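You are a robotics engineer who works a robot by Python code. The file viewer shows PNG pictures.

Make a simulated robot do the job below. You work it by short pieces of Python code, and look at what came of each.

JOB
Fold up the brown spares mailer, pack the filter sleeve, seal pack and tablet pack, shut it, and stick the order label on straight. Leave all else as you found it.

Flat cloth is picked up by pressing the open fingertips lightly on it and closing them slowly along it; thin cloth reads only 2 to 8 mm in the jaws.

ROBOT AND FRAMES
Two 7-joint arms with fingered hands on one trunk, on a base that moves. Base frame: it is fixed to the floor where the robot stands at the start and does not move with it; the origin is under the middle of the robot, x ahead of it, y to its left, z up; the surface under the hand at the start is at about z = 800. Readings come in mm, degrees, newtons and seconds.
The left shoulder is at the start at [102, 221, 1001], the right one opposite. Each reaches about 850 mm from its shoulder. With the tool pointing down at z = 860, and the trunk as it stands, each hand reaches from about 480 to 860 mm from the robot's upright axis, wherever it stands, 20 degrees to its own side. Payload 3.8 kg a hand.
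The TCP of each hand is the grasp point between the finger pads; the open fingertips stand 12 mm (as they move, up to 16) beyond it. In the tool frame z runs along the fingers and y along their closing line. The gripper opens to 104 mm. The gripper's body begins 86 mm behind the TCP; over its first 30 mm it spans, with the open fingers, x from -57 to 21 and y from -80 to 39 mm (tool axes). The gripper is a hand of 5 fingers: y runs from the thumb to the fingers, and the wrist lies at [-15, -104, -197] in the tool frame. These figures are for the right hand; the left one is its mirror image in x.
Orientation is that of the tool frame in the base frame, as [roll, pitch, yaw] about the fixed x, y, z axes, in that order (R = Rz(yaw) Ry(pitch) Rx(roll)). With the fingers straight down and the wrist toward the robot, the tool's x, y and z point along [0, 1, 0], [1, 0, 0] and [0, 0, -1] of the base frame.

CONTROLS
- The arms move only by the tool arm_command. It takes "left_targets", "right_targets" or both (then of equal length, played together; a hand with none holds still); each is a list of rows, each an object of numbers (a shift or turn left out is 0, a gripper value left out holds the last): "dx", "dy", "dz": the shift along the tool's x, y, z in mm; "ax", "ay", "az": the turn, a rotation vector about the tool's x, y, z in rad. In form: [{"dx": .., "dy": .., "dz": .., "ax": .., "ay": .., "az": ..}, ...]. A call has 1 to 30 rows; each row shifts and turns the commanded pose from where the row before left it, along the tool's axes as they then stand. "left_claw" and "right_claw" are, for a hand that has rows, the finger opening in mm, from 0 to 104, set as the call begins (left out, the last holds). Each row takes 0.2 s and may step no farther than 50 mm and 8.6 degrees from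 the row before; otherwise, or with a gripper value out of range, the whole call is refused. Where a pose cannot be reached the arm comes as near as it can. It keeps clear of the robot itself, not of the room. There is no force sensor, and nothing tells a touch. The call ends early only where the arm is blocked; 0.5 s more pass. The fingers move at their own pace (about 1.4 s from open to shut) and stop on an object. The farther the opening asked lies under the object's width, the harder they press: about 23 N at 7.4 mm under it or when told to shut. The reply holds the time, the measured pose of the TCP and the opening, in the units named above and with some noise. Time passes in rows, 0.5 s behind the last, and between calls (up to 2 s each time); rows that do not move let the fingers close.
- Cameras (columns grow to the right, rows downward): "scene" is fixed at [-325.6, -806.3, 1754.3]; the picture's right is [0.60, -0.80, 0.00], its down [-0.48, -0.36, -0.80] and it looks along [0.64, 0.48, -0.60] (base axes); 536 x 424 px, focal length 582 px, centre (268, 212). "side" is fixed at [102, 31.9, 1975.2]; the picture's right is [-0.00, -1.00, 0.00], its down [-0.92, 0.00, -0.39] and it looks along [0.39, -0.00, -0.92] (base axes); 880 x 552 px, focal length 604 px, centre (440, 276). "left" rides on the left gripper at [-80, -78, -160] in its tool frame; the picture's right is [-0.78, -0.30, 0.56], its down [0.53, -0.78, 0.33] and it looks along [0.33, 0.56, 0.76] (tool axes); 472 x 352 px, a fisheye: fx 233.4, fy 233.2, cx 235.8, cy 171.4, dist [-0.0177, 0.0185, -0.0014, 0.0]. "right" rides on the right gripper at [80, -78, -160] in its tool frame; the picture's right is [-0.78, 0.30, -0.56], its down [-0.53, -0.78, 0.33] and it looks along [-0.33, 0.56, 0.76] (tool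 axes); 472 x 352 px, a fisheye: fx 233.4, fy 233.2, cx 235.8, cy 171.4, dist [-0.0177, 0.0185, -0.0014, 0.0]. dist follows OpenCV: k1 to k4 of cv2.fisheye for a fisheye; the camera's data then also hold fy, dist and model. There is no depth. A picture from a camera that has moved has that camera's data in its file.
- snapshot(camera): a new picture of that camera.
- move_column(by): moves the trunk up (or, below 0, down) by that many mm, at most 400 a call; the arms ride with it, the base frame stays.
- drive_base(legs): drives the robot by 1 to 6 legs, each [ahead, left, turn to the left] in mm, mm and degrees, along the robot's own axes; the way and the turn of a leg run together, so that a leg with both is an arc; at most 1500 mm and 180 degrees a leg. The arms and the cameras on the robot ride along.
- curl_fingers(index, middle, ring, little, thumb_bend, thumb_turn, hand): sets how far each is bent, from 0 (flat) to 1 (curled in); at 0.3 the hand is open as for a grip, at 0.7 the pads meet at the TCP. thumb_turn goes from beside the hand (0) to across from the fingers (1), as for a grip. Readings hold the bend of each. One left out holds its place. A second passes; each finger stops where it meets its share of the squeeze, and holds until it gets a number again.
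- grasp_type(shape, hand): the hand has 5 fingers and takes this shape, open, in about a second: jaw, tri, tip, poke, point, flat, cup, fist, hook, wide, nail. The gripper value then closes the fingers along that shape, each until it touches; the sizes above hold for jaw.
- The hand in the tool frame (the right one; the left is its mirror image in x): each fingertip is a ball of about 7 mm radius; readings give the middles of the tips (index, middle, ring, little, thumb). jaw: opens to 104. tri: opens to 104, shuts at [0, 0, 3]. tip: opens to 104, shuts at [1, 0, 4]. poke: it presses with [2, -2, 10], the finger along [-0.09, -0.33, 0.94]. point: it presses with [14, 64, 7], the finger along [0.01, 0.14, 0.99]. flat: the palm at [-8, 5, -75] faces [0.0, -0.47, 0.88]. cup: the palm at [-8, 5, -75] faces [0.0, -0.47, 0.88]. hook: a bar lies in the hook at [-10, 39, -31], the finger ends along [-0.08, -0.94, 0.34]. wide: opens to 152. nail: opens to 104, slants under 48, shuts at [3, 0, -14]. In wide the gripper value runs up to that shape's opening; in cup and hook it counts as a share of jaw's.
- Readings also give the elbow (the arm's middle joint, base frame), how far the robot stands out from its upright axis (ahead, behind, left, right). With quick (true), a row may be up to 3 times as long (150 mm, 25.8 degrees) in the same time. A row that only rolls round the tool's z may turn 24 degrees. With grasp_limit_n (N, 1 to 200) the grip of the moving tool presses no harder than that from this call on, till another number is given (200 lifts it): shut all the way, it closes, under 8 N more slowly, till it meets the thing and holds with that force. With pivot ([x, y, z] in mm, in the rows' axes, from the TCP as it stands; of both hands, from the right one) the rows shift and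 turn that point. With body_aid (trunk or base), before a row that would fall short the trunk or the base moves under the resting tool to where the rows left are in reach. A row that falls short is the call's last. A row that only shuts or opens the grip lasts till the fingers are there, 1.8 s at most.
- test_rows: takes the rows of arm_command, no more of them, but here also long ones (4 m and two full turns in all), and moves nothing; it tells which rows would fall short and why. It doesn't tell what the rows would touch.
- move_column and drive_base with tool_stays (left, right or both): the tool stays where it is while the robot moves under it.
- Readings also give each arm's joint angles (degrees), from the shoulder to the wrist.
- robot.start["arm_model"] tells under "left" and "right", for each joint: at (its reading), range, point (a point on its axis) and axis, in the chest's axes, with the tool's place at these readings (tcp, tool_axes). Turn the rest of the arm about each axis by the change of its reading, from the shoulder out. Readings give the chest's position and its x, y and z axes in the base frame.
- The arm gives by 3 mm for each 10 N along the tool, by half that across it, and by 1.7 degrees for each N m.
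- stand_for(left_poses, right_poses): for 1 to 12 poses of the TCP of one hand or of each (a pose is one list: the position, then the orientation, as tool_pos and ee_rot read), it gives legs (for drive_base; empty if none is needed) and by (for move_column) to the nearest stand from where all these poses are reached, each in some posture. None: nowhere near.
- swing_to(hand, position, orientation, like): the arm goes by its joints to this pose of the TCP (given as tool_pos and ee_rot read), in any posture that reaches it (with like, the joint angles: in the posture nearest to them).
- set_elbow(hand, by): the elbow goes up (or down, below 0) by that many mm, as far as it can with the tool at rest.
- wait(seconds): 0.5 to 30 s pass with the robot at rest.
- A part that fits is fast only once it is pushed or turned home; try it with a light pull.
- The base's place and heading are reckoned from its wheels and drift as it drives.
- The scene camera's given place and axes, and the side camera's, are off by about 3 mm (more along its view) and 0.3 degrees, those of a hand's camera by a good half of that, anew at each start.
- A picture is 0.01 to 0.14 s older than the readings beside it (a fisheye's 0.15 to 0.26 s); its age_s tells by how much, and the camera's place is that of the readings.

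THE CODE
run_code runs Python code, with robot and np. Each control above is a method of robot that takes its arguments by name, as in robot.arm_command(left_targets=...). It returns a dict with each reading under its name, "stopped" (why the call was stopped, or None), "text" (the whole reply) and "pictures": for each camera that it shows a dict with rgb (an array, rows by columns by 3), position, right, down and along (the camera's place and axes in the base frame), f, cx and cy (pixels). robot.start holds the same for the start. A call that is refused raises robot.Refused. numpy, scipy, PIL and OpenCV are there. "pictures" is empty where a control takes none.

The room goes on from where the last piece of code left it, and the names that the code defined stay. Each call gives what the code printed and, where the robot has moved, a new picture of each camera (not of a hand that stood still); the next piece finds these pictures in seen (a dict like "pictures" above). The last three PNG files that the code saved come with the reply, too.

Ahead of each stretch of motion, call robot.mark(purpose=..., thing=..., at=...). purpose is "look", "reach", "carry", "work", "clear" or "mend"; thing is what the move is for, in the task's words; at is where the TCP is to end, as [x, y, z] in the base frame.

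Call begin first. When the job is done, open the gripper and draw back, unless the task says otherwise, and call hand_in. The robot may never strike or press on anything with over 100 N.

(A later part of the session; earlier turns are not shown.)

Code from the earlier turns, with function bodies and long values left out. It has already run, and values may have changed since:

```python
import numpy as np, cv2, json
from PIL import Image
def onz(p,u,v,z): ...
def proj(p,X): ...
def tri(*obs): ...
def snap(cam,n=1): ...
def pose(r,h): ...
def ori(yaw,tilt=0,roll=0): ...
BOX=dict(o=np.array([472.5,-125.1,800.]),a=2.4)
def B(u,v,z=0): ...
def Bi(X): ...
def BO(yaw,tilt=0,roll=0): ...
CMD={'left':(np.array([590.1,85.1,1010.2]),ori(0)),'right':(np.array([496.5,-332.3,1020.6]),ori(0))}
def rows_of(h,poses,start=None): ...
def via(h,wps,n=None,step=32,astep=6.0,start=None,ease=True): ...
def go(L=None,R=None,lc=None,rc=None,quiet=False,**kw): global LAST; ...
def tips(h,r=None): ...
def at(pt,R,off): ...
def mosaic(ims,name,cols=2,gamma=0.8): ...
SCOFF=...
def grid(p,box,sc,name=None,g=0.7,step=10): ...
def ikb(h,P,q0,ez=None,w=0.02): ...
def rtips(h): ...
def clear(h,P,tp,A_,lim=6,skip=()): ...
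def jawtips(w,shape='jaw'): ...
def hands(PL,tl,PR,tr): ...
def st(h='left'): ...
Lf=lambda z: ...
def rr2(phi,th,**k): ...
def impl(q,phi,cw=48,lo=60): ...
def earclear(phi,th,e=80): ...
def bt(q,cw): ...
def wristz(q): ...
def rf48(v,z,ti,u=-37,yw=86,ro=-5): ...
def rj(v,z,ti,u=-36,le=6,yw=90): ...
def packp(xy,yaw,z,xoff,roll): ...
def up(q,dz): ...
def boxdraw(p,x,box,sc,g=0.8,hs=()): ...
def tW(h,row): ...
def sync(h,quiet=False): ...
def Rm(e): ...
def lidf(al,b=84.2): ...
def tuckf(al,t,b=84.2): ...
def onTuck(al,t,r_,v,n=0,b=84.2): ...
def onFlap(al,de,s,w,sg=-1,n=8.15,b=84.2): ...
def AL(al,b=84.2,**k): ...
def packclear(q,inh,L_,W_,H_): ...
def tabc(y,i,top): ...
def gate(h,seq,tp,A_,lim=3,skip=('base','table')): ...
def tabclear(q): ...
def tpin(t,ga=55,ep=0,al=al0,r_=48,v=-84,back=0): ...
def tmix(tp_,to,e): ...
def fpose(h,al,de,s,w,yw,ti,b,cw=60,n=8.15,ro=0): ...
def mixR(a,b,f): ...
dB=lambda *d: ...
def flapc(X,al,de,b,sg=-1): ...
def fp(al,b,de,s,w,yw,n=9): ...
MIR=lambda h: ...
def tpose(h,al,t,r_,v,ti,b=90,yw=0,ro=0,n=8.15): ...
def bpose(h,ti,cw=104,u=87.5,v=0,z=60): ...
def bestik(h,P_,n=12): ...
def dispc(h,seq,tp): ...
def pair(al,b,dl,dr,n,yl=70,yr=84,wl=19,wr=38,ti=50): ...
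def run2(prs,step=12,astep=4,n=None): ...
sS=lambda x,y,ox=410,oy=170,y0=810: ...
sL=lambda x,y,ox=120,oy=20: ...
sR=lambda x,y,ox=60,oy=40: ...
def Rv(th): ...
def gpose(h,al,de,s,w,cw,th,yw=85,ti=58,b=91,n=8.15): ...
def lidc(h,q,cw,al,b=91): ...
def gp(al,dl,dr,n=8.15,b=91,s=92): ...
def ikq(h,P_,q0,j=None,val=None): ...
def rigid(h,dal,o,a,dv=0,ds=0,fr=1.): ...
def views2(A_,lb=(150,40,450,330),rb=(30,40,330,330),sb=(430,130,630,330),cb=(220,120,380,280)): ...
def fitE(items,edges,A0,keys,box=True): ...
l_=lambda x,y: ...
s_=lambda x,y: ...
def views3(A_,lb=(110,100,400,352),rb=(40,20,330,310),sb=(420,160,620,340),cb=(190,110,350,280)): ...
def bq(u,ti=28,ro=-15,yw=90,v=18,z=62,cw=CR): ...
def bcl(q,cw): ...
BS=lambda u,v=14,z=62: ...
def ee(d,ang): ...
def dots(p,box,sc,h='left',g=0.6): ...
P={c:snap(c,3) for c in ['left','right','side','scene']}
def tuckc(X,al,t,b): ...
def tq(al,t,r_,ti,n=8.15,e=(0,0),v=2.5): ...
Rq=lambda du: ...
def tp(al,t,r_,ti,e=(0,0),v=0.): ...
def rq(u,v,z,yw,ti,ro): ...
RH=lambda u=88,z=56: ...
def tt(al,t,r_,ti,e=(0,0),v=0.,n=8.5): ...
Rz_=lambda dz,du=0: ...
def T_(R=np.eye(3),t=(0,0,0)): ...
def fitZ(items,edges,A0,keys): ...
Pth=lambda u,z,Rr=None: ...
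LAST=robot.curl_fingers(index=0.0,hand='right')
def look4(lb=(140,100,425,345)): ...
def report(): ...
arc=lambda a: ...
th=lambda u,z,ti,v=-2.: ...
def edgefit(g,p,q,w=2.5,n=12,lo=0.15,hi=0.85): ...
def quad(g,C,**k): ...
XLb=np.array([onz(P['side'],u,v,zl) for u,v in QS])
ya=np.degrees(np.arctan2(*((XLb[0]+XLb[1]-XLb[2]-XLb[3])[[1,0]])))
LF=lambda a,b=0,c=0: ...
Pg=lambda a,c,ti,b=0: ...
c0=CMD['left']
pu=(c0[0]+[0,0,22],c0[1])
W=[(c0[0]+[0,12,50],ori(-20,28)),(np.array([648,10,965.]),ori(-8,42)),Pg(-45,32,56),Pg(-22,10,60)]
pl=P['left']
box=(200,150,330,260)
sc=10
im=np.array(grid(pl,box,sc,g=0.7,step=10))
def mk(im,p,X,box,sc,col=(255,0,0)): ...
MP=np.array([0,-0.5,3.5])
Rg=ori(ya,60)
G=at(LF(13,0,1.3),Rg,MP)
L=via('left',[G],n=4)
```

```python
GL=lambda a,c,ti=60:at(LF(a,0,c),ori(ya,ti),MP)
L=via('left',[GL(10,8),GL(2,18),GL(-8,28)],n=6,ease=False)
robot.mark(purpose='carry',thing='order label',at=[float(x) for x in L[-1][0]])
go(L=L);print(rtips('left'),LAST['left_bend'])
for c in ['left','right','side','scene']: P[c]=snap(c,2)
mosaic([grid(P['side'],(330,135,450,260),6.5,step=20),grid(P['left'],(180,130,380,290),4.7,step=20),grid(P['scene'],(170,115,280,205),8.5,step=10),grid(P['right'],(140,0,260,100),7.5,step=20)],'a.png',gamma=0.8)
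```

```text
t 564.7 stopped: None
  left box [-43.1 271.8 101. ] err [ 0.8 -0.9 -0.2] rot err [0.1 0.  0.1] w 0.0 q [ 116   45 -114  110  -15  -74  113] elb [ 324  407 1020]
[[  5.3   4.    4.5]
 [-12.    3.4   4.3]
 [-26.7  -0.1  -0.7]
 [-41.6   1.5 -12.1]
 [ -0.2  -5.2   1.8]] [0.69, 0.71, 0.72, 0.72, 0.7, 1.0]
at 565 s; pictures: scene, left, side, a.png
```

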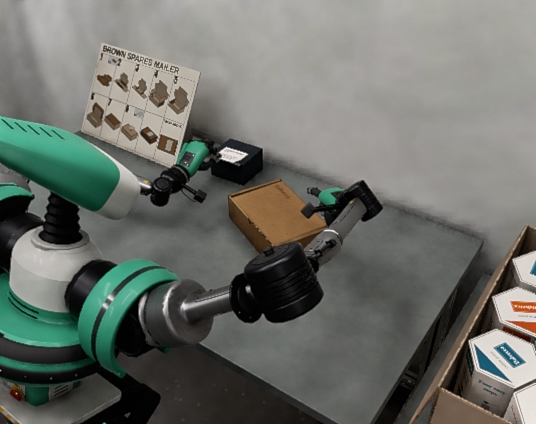

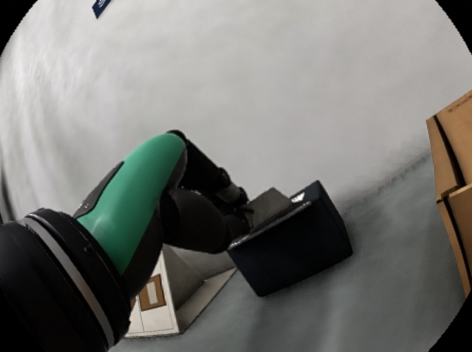

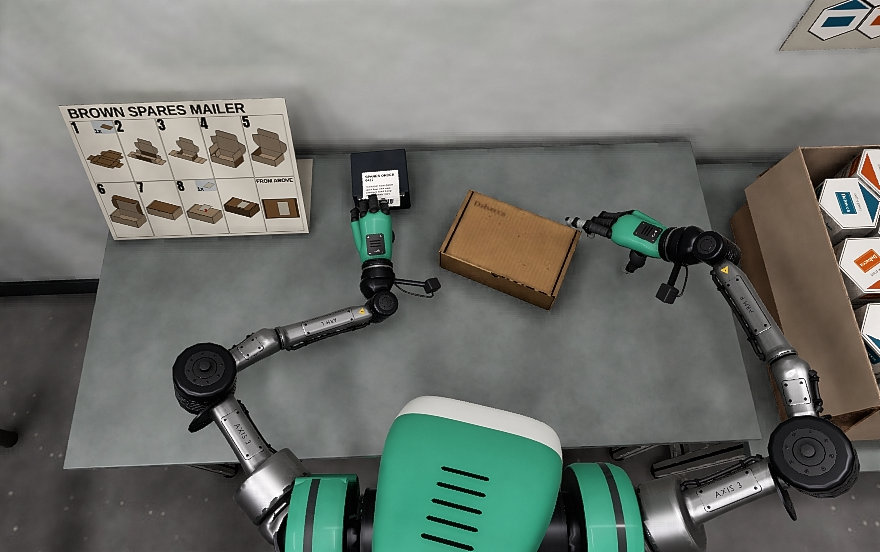

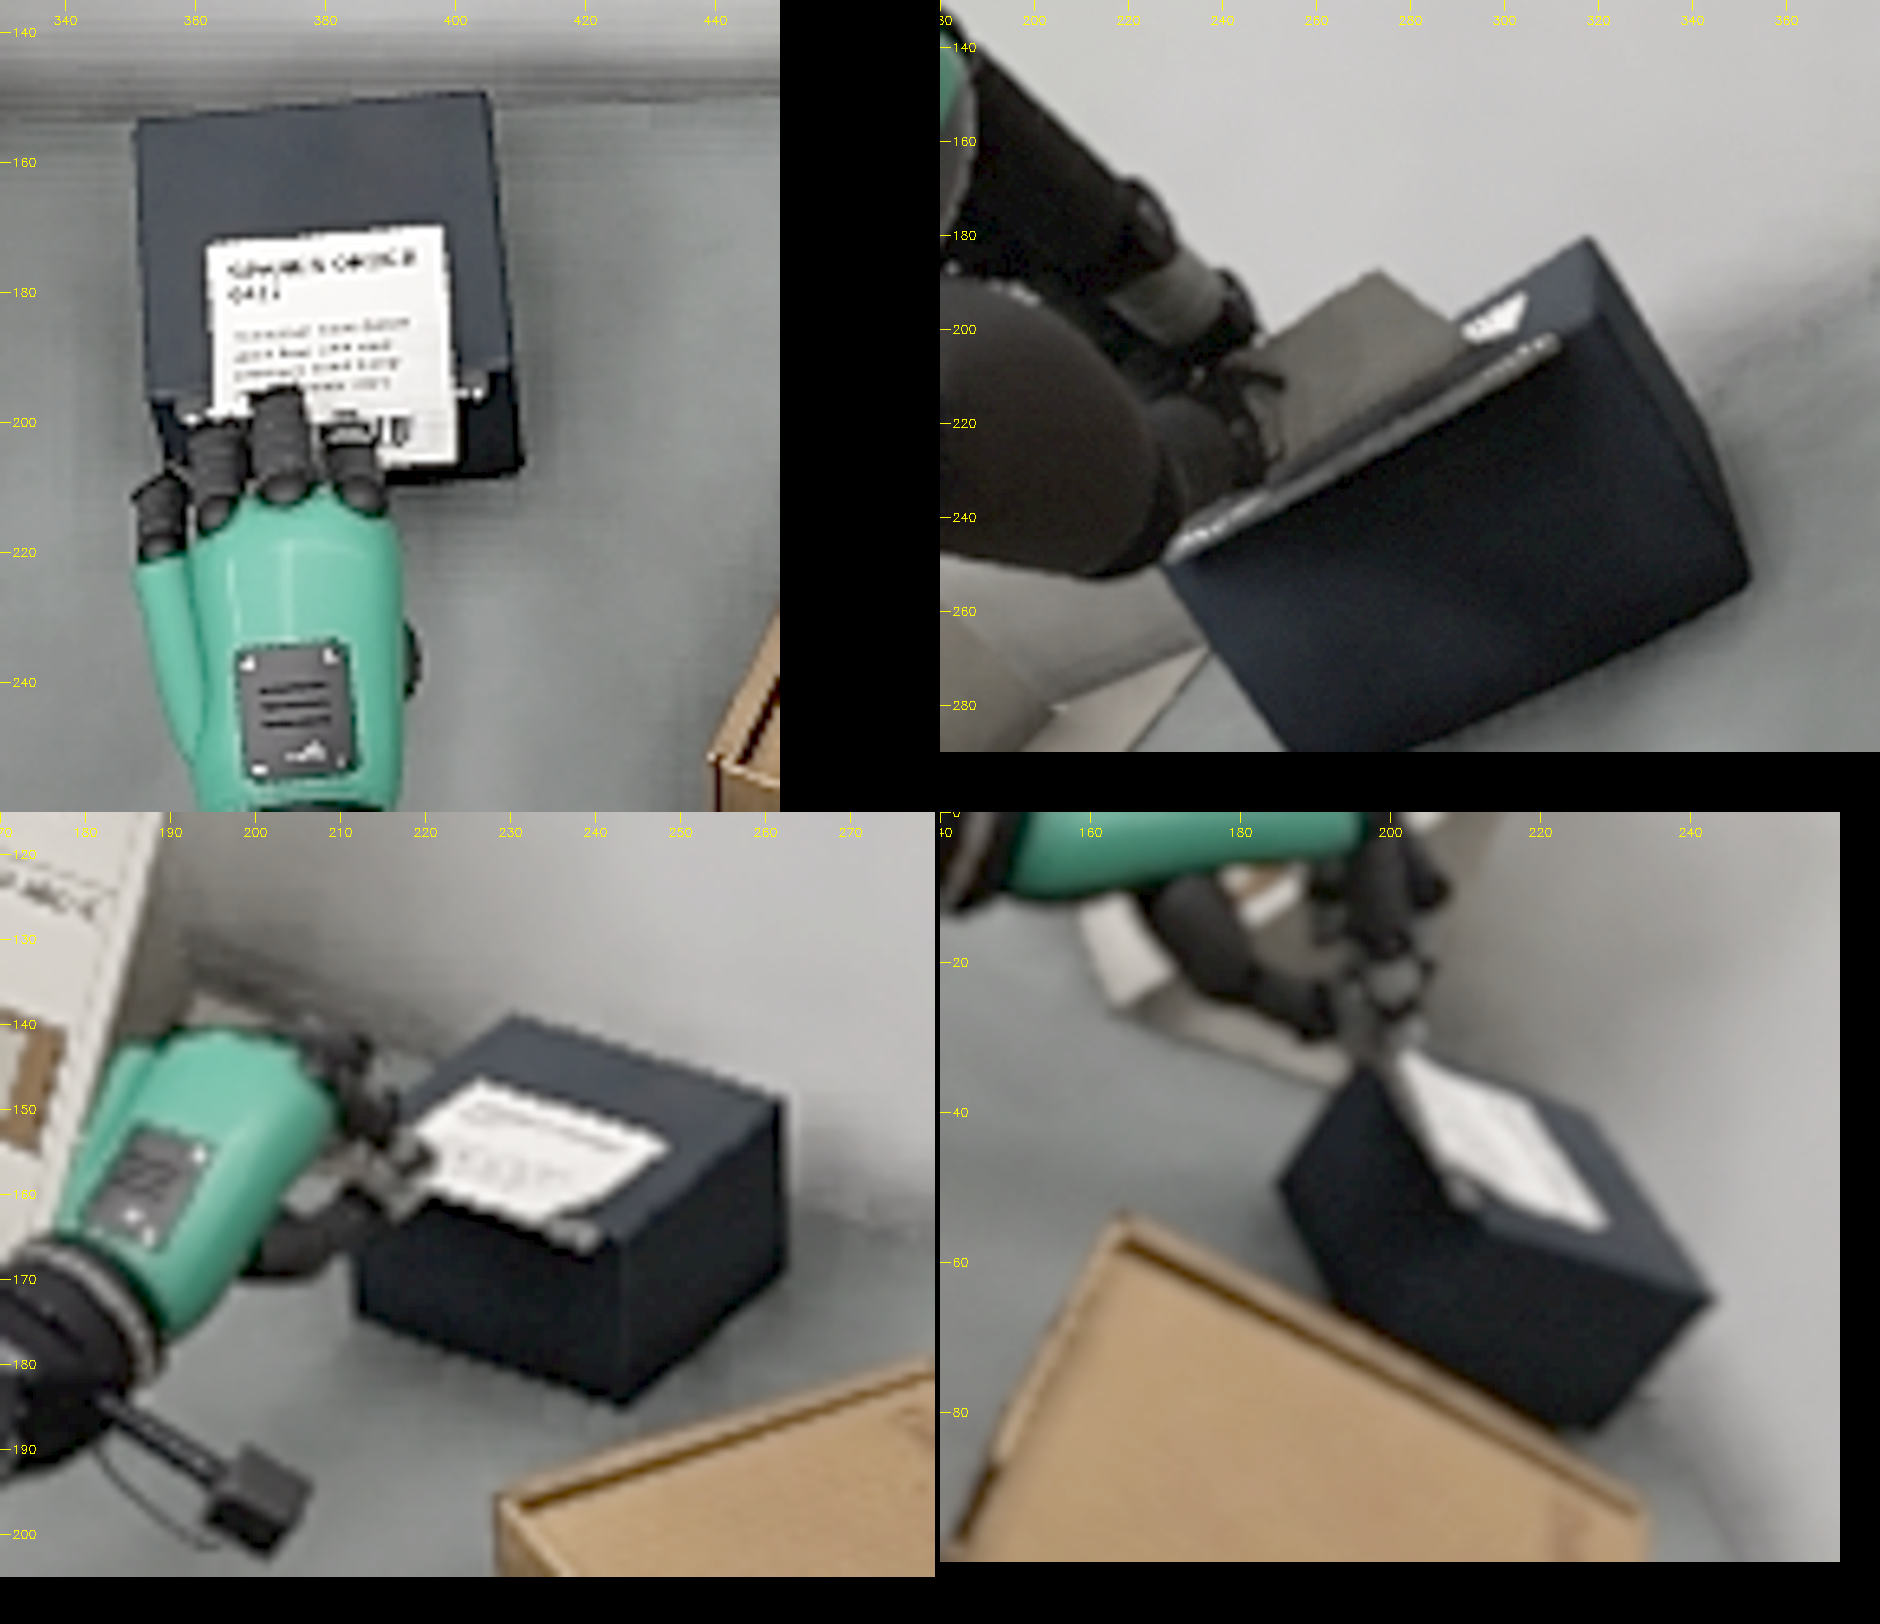

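```python
# refit the shut box while nothing covers it
P['side']=snap('side',10);g_=P['side']['rgb'].astype(float);g_=g_[...,0]-g_[...,2]
QT=quad(g_,np.array([(469.3,189.7),(581.7,231),(554.7,297.3),(439.3,251.7)])-0.5,w=1.6,n=20)
for z in (874,877): 
    X=np.array([onz(P['side'],u,v,z) for u,v in QT]);print(z,X.round(1).tolist(),[round(float(np.linalg.norm(X[i]-X[i-1])),1) for i in range(4)],X.mean(0),[round(float(np.degrees(np.arctan2(*(X[i]-X[i-1])[[1,0]]))),1) for i in range(4)])
HP=lambda u,v,z,ti,dy=0:at(B(u,v,z),BO(dy,ti),MP)
W=[GL(-18,75),at(np.array([680,70,1000.]),ori(-4,60),MP),HP(-62,-22,196,62)]
L=via('left',W,step=32)
q=np.array(LAST['left_joint angles'])
for p in L[::2]+[L[-1],HP(-46,-22,98,62),HP(-46,-22,98,68),HP(-46,-22,98,72)]:
    q,e,el=ikb('left',p,q);print(p[0].round(0),q.round(0),round(e,1),el.round(0),(p[0]+p[1]@[15,-104,-197.]).round(0),hands(p,rtips('left'),CMD['right'],rtips('right')),clear('left',p,rtips('left'),AL(0,92,t=90),15)[:3])
print(robot.test_rows(left_targets=rows_of('left',L+[HP(-46,-22,98,62),HP(-46,-22,98,68)]))['text'])
```

```text
874 [[764.8, -29.6, 874.0], [665.0, -257.5, 874.0], [522.7, -194.0, 874.0], [617.4, 35.3, 874.0]] [161.0, 248.8, 155.8, 248.1] [ 642.4 -111.5  874. ] [-23.8, -113.6, 156.0, 67.6]
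877 [[763.0, -29.4, 877.0], [663.4, -256.7, 877.0], [521.5, -193.4, 877.0], [616.0, 35.3, 877.0]] [160.6, 248.1, 155.4, 247.5] [ 641.  -111.1  877. ] [-23.8, -113.6, 156.0, 67.6]
[708. 152. 923.] [ 118.   46. -113.  112.  -13.  -73.  111.] 0.0 [ 322.  413. 1031.] [485. 144. 931.] 249.0 []
[698. 147. 960.] [ 122.   48. -112.  115.   -9.  -72.  107.] 0.0 [ 312.  421. 1046.] [475. 146. 969.] 251.0 []
[684.  93. 998.] [ 126.   45. -108.  117.   -4.  -70.  104.] 0.0 [ 321.  407. 1064.] [ 462.  115. 1006.] 234.0 []
[ 660.   29. 1002.] [ 125.   39. -107.  118.   -4.  -70.  105.] 0.0 [ 338.  384. 1068.] [ 442.   77. 1009.] 222.0 []
[ 629.  -30. 1002.] [ 125.   33. -106.  120.   -4.  -71.  106.] 0.0 [ 353.  358. 1070.] [ 418.   42. 1006.] 161.0 []
[ 600.  -76. 1001.] [ 124.   28. -104.  120.   -5.  -73.  106.] 0.0 [ 364.  333. 1071.] [ 396.   13. 1003.] 117.0 []
[ 577. -111. 1000.] [ 124.   24. -104.  121.   -5.  -74.  107.] 0.0 [ 372.  312. 1071.] [ 378.   -9. 1001.] 93.0 []
[ 577. -111. 1000.] [ 124.   24. -104.  121.   -5.  -74.  107.] 0.0 [ 372.  312. 1071.] [ 378.   -9. 1001.] 93.0 []
[ 591. -117.  902.] [ 114.   19. -112.  114.  -19.  -76.  114.] 0.0 [ 386.  292. 1021.] [392. -16. 903.] 96.0 [(8.7, 'l', 'th2'), (8.7, 't', 'th2'), (8.9, 'f', 'th2')]
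[ 591. -117.  902.] [ 112.   18. -115.  112.  -28.  -79.  117.] 0.0 [ 387.  286. 1010.] [393. -16. 879.] 98.0 [(5.6, 'l', 'th2'), (5.7, 't', 'th2'), (5.9, 'f', 'th2')]
[ 591. -117.  902.] [ 110.   17. -116.  110.  -33.  -82.  119.] 0.0 [ 388.  281. 1002.] [395. -17. 864.] 100.0 [(3.6, 'l', 'th2'), (3.6, 't', 'th2'), (3.7, 'f', 'th2')]
every row is in reach
left fingertips at the last pose, as now bent (base frame): [[594.0, -125.0, 904.0], [601.0, -108.0, 904.0], [601.0, -92.0, 903.0], [598.0, -75.0, 909.0], [591.0, -117.0, 896.0]]
at 565 s; pictures: scene, side
```

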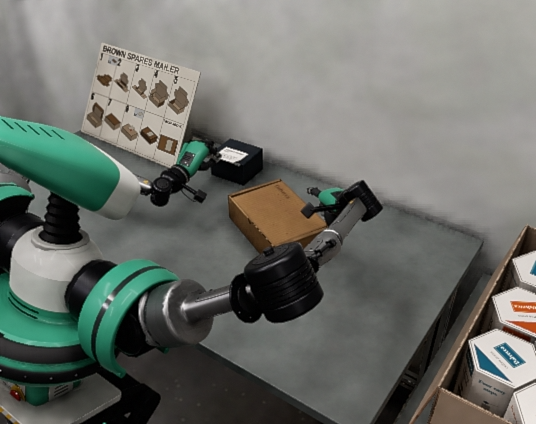

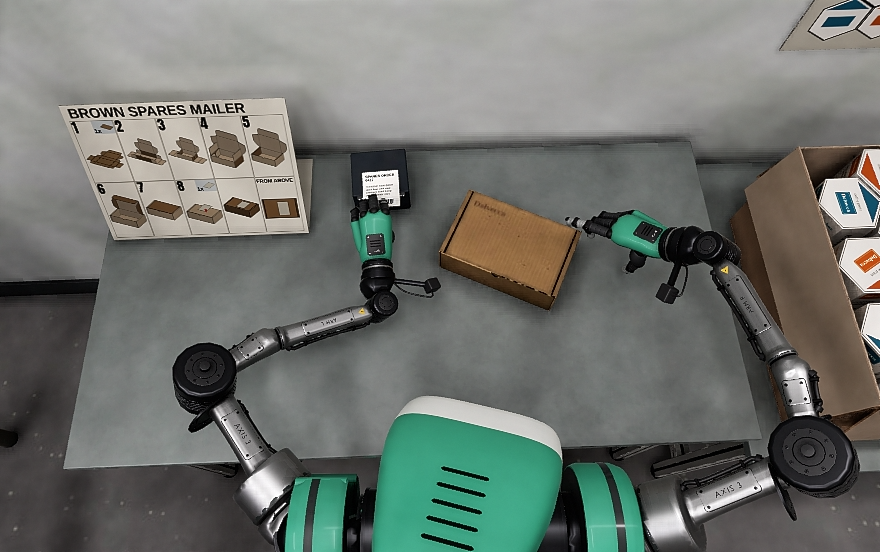

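```python
BOX['o']=np.array([641.7,-111.3,801.5]);BOX['a']=-23.7
W=[GL(-15,75),at(np.array([690,70,1000.]),ori(-4,61),MP),HP(-25,-22,196,64)]
L=via('left',W,step=30)
robot.mark(purpose='carry',thing='order label',at=[float(x) for x in L[-1][0]])
go(L=L);print(rtips('left'),LAST['left_bend'])
for c in ['left','right','side','scene']: P[c]=snap(c,2)
mosaic([grid(P['side'],(430,165,600,315),5.3,step=10),grid(P['left'],(170,120,400,330),3.9,step=20),grid(P['scene'],(205,135,345,260),6.5,step=10),grid(P['right'],(100,0,320,220),3.8,step=20)],'a.png',gamma=0.85)
```

```text
t 568.0 stopped: None
  left box [-26.  -21.7 197.4] err [ 1.9 -0.5 -0.6] rot err [0.  0.1 0.1] w 0.0 q [ 123   22 -104  114   -9  -69  109] elb [ 376  304 1063]
[[  5.4   2.7   3.9]
 [-12.    3.4   4.3]
 [-26.7  -0.1  -0.7]
 [-41.6   1.5 -12.1]
 [  0.2  -7.8   1.3]] [0.7, 0.71, 0.72, 0.72, 0.7, 1.0]
at 568 s; pictures: scene, left, side, a.png
```

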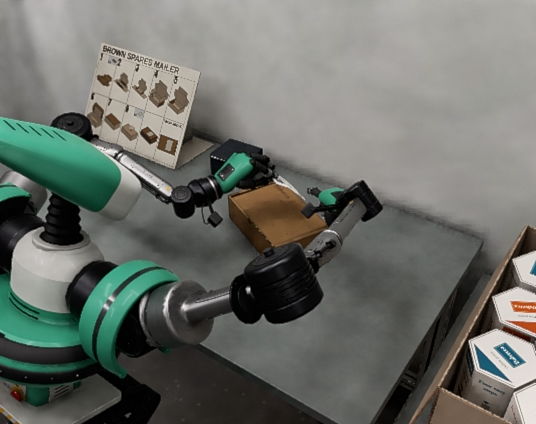

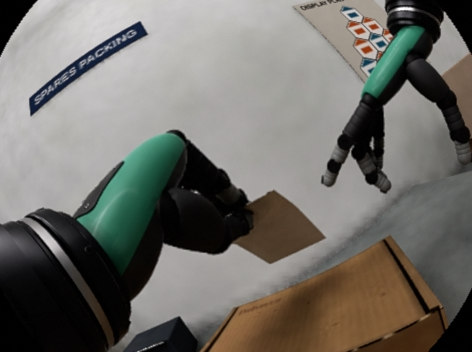

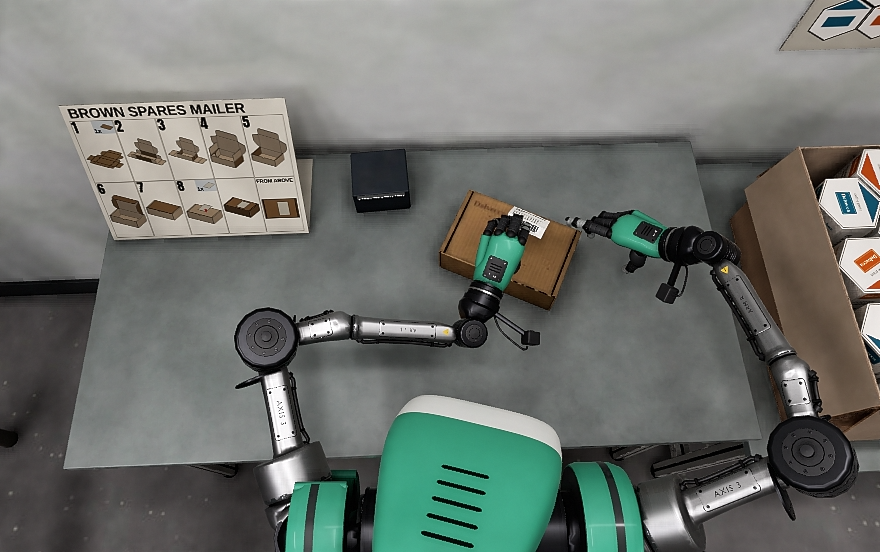

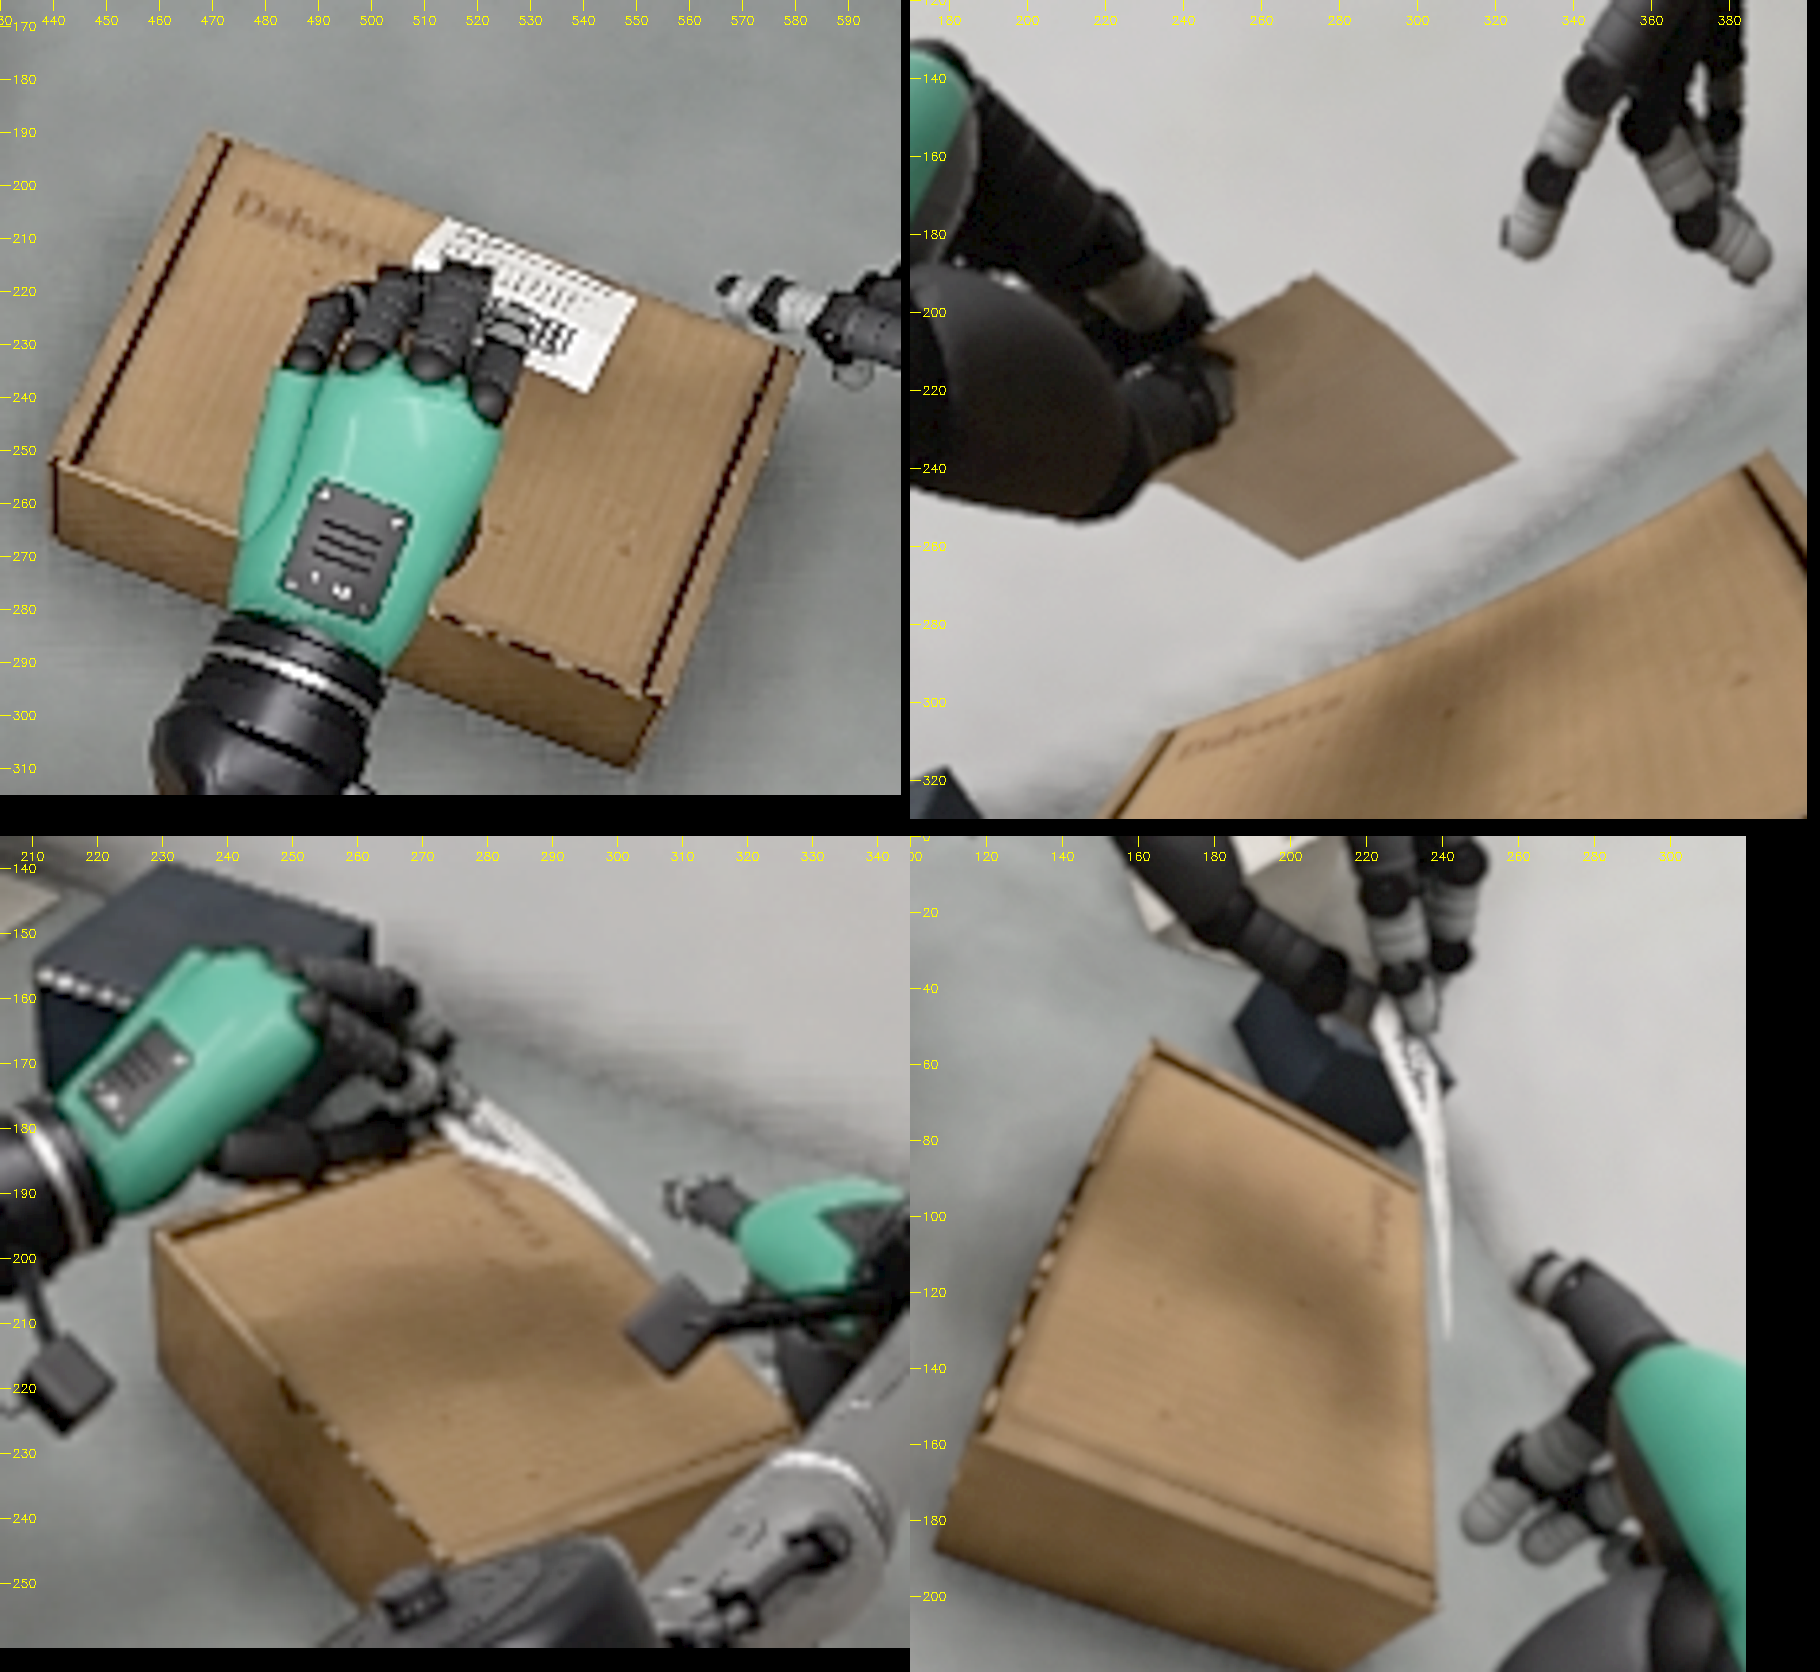

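```python
for c in ['left','right','side','scene']: P[c]=snap(c,6)
ps,pl,pc_,pr=P['side'],P['left'],P['scene'],P['right']
gl=pl['rgb'].astype(float).mean(2);gs=ps['rgb'].astype(float)[...,2]
def inter(E1,E2):
    t=np.linalg.solve(np.c_[E1[1],-E2[1]],E2[0]-E1[0]);return E1[0]+t[0]*E1[1]
h=0.5
eF=edgefit(gl,(270.3-h,263.5-h),(325.7-h,237.5-h));eR=edgefit(gl,(325.7-h,237.5-h),(300-h,210-h));eL=edgefit(gl,(270.3-h,263.5-h),(240-h,246-h));eN=edgefit(gl,(273.6-h,190-h),(250-h,203-h));eR2=edgefit(gl,(273.6-h,190-h),(293-h,203.5-h))
lFR,lFL,lNR,lH=inter(eF,eR),inter(eF,eL),inter(eN,eR2),inter(eR,eR2)
sF=edgefit(gs,(513.8-h,205.6-h),(550-h,221-h),w=1.5);sR=edgefit(gs,(550-h,221-h),(540.3-h,239-h),w=1.5);sL=edgefit(gs,(513.8-h,205.6-h),(508.3-h,213.5-h),w=1.3);sN=edgefit(gs,(540.3-h,239-h),(529-h,234.5-h),w=1.3)
sFR,sFL,sNR=inter(sF,sR),inter(sF,sL),inter(sR,sN);print(lFR,lFL,lNR,lH,sFR,sFL,sNR)
FR=tri((ps,*sFR),(pl,*lFR));FL=tri((ps,*sFL),(pl,*lFL));NR=tri((ps,*sNR),(pl,*lNR));HR=tri((pl,*lH),(pr,234.5,81.5))
for n_,x in dict(FR=FR,FL=FL,NR=NR,HR=HR).items(): print(n_,Bi(x[0]).round(1),x[1],proj(pr,x[0]).round(1),(proj(pc_,x[0])-SCOFF).round(1))
print('FR all',Bi(tri((ps,*sFR),(pl,*lFR),(pr,241.3,131.5))[0]).round(1))
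d=Bi(FL[0])-Bi(FR[0]);print('far edge',d,np.linalg.norm(d),'yaw',np.degrees(np.arctan2(-d[0],d[1])),'roll',np.degrees(np.arctan2(d[2],d[1])))
print('len',np.linalg.norm(NR[0]-HR[0]),np.linalg.norm(HR[0]-FR[0]))
p_,R_m=pose(LAST,'left');print('pinch',Bi(p_+R_m@MP).round(1))
# box hinge corners by the same two cameras
print('hingeL',Bi(tri((ps,473-h,191.5-h),(pl,238.5-h,307.3-h))[0]).round(1),'hingeR',Bi(tri((ps,576.7-h,230.3-h),(pl,383.5-h,239.3-h))[0]).round(1))
print('outerL',Bi(tri((ps,469.3-h,189.7-h),(pl,235.5-h,307.3-h))[0]).round(1),'outerR',Bi(tri((ps,581.7-h,231-h),(pl,390.3-h,235.3-h))[0]).round(1))
```

```text
[326.3 237.6] [269.8 263.9] [273.  189.1] [295.2 205.2] [549.6 220.8] [514.  205.5] [540.2 238.4]
FR [ 47.  -59.9 124.4] [1.3, 1.3] [[242.2 132.5]] [[306.2 200.4]]
FL [ 51.   16.3 125.6] [1.4, 1.4] [[242.3  98. ]] [[291.5 184.3]]
NR [-37.  -58.  200.9] [0.9, 0.9] [[222.1  48. ]] [[276.5 183.4]]
HR [ -5.4 -60.6 178.8] [0.6, 0.6] [[234.8  81. ]] [[288.5 188.1]]
FR all [ 45.9 -59.9 125. ]
far edge [ 4.  76.2  1.2] 76.28583146274501 yaw -2.9735782768309362 roll 0.896682184565215
len 38.66286504434186 75.51235875155453
pinch [-23.1 -21.7 195.4]
hingeL [ 79.9 114.1  71.9] hingeR [  76.5 -116.1   76. ]
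outerL [ 81.8 122.   72. ] outerR [  79.9 -126.2   74.2]
at 568 s; pictures: none, as the robot has not moved
```

```python
vL=-23.2
TW=np.array([-11,29.5,4.5])
rp=lambda u,v,z,yw=90,ti=2:at(B(u,v,z),BO(yw,ti),np.array([-2.5,0,4.]))
L=via('left',[HP(-17,vL,170,64,0.3),HP(-16.5,vL,151,64,0.3)],n=6)
R=via('right',[rp(30,-150,135,84,6)],n=6)
T45=jawtips(45)
print([hands(l,rtips('left'),r_,rtips('right')) for l,r_ in zip(L,R)],[clear('right',r_,rtips('right'),AL(0,92,t=90),20)[:1] for r_ in R])
q=np.array(LAST['right_joint angles'])
for p in [R[-1],rp(38,-23,120),rp(38,-23,80),rp(-40,-23,80)]:
    q,e,el=ikb('right',p,q);print(q.round(0),round(e,1),el.round(0),hands(HP(-39,vL,91,64),rtips('left'),p,T45))
print([ (z,clear('left',HP(-39,vL,z,ti),rtips('left'),AL(-1,92,t=90),8)[:3]) for z,ti in((91,64),(91,60),(90,56))])
robot.mark(purpose='carry',thing='order label',at=[float(x) for x in L[-1][0]])
go(L=L,R=R,rc=45,grasp_limit_n=12);print(rtips('left'),rtips('right'))
for c in ['left','right','side','scene']: P[c]=snap(c,4)
mosaic([grid(P['side'],(430,165,600,315),5.3,step=10),grid(P['left'],(170,120,400,330),3.9,step=20),grid(P['scene'],(205,135,345,260),6.5,step=10),grid(P['right'],(100,20,320,240),3.8,step=20)],'a.png',gamma=0.85)
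```

```text
[np.float64(67.0), np.float64(59.0), np.float64(50.0), np.float64(43.0), np.float64(40.0), np.float64(38.0)] [[], [], [], [], [], []]
[-11. 136.  20.  85. -10.  54. 114.] 0.0 [ 235. -418. 1175.] 99.0
[-36. 147.  49.  69. -25.  58. 127.] 0.0 [ 323. -362. 1135.] 58.0
[-39. 146.  48.  71. -26.  53. 125.] 0.0 [ 327. -367. 1122.] 55.0
[-27. 140.  43.  94. -30.  43. 135.] 0.0 [ 289. -392. 1151.] -11.0
[(91, [(-1.1, 'f', 'th2'), (0.4, 'l', 'th2'), (0.9, 'l', 'thT')]), (91, [(1.2, 'f', 'th2'), (2.5, 'f', 'thT'), (2.6, 'l', 'th2')]), (90, [(2.6, 'f', 'th2'), (3.3, 'f', 'thT'), (3.8, 'l', 'th2')])]
t 569.7 stopped: None
  left box [-18.1 -23.5 154.4] err [ 1.1 -0.8  1.4] rot err [ 0.   0.1 -0.2] w 0.0 q [ 119   19 -108  111  -15  -70  113] elb [ 383  288 1042]
  right box [  26.2 -150.   140.1] err [-1.1  0.6  1.1] rot err [ 0.2 -0.  -0.3] w 44.2 q [-12 136  21  85 -10  54 114] elb [ 233 -419 1175]
[[  5.4   2.7   3.9]
 [-12.    3.4   4.3]
 [-26.7  -0.1  -0.7]
 [-41.6   1.5 -12.1]
 [  0.2  -7.8   1.3]] [[  5.6  33.9   4.1]
 [-10.4  28.5   3.8]
 [-26.6  30.6   0.4]
 [-42.4  31.6 -11.9]
 [  0.3 -24.6   1.5]]
at 570 s; pictures: scene, right, left, side, a.png
```

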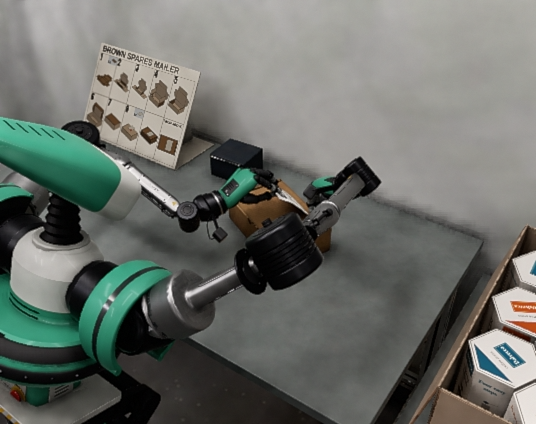

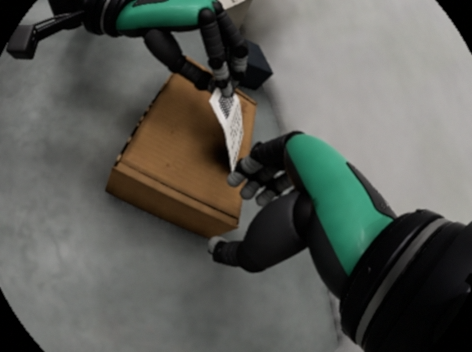

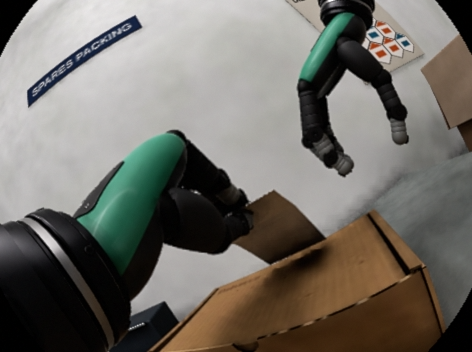

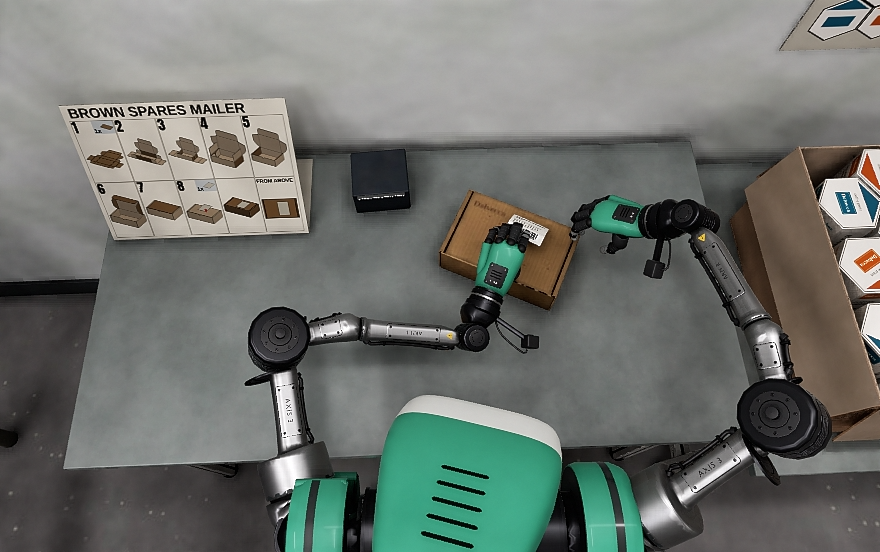

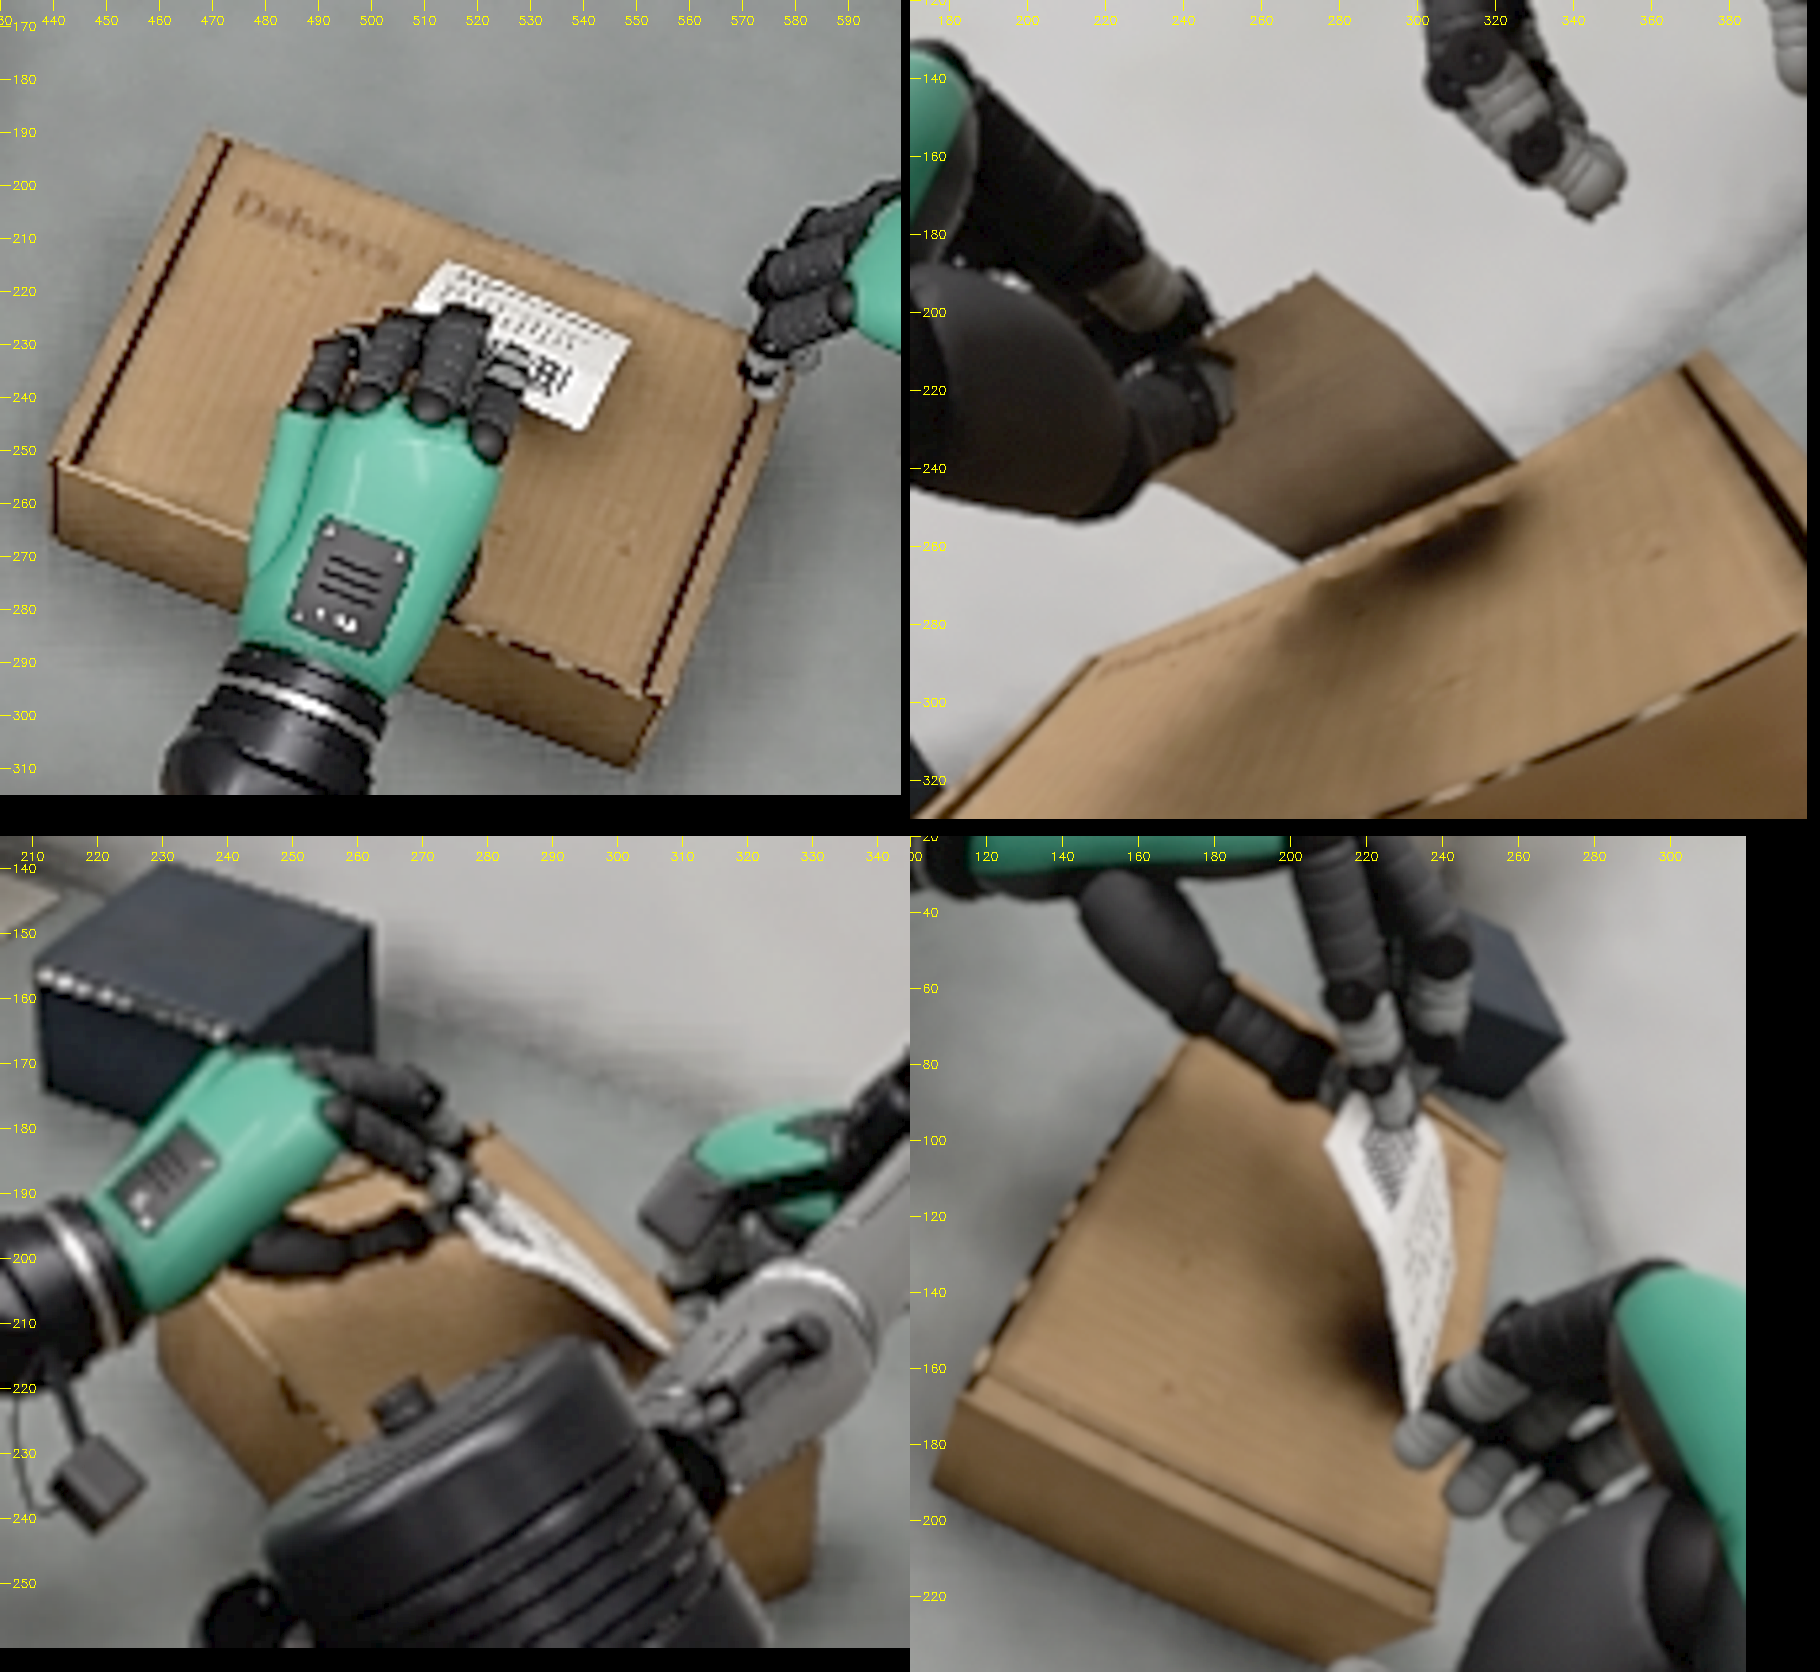

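```python
for c in ['left','right','side']: P[c]=snap(c,10)
ps,pl,pr=P['side'],P['left'],P['right']
gl=pl['rgb'].astype(float).mean(2);gs=ps['rgb'].astype(float)[...,2];gr=pr['rgb'].astype(float)[...,2]
f_=lambda *a:np.array(a)-0.5
eF=edgefit(gl,f_(271,264),f_(326,238.3),w=1.5);eR=edgefit(gl,f_(326,238.3),f_(300,210));eL=edgefit(gl,f_(271,264),f_(240,246));eN=edgefit(gl,f_(273.6,190),f_(250,203));eR2=edgefit(gl,f_(273.6,190),f_(293,203.5))
lFR,lFL,lNR,lH=inter(eF,eR),inter(eF,eL),inter(eN,eR2),inter(eR,eR2)
sF=edgefit(gs,f_(514.3,214),f_(549,229.3),w=1.3,n=25);sR=edgefit(gs,f_(549,229.3),f_(540,246.5),w=1.5,n=20);sL=edgefit(gs,f_(514.3,214),f_(508.3,222.5),w=1.3);sN=edgefit(gs,f_(540,246.5),f_(529,242),w=1.3)
sFR,sFL,sNR=inter(sF,sR),inter(sF,sL),inter(sR,sN)
FR=tri((ps,*sFR),(pl,*lFR));FL=tri((ps,*sFL),(pl,*lFL));NR=tri((ps,*sNR),(pl,*lNR));HR=tri((pl,*lH),(pr,222.7,128.5))
for n_,x in dict(FR=FR,FL=FL,NR=NR,HR=HR).items(): print(n_,Bi(x[0]).round(1),x[1],proj(pr,x[0]).round(1))
print('r+s FL',Bi(tri((ps,*sFL),(pr,243,134.5))[0]).round(1),'NR',Bi(tri((ps,*sNR),(pr,208.7,100))[0]).round(1))
g2=ps['rgb'].astype(float);g2=g2[...,0]-g2[...,2]
bE=edgefit(g2,f_(474,191.5),f_(565,225),w=1.6,n=40,lo=0.02,hi=0.98);bL=edgefit(g2,f_(469.3,189.7),f_(439.3,251.7),w=1.6,n=30);bR=edgefit(g2,f_(578,240),f_(554.7,297.3),w=1.6,n=30)
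for nm,E in dict(back=bE,left=bL,right=bR).items():
    X=[Bi(onz(ps,*(E[0]+s*E[1]),875.5)) for s in(-25,25)];d=X[1]-X[0];print(nm,np.mean(X,0).round(1),round(np.degrees(np.arctan2(d[1],d[0]))%180,2))
d=Bi(FL[0])-Bi(FR[0]);print('far edge',d.round(1),'long edge',(Bi(FR[0])-Bi(NR[0])).round(1))
p_,R_m=pose(LAST,'left');print('pinch',Bi(p_+R_m@MP).round(1))
mosaic([grid(ps,(500,200,560,255),14,step=10,g=1),grid(pr,(195,80,260,180),8,step=10,g=1)],'a.png',gamma=1)
```

```text
FR [ 54.6 -62.   79.4] [1.1, 1.1] [[232.2 174.3]]
FL [59.4 14.6 80.6] [1.1, 1.1] [[243.5 134.4]]
NR [-28.8 -60.3 156.4] [0.7, 0.7] [[208.5 100.1]]
HR [  1.7 -62.1 135.6] [0.8, 0.8] [[222.3 129.2]]
r+s FL [59.6 15.7 79. ] NR [-28.7 -59.6 156. ]
back [79.  11.4 74. ] 90.03
left [ -0.9 124.1  74. ] 179.99
right [ -10.8 -123.9   74. ] 179.55
far edge [ 4.8 76.5  1.3] long edge [ 83.4  -1.7 -77. ]
pinch [-15.2 -23.4 152.4]
at 570 s; pictures: a.png
```

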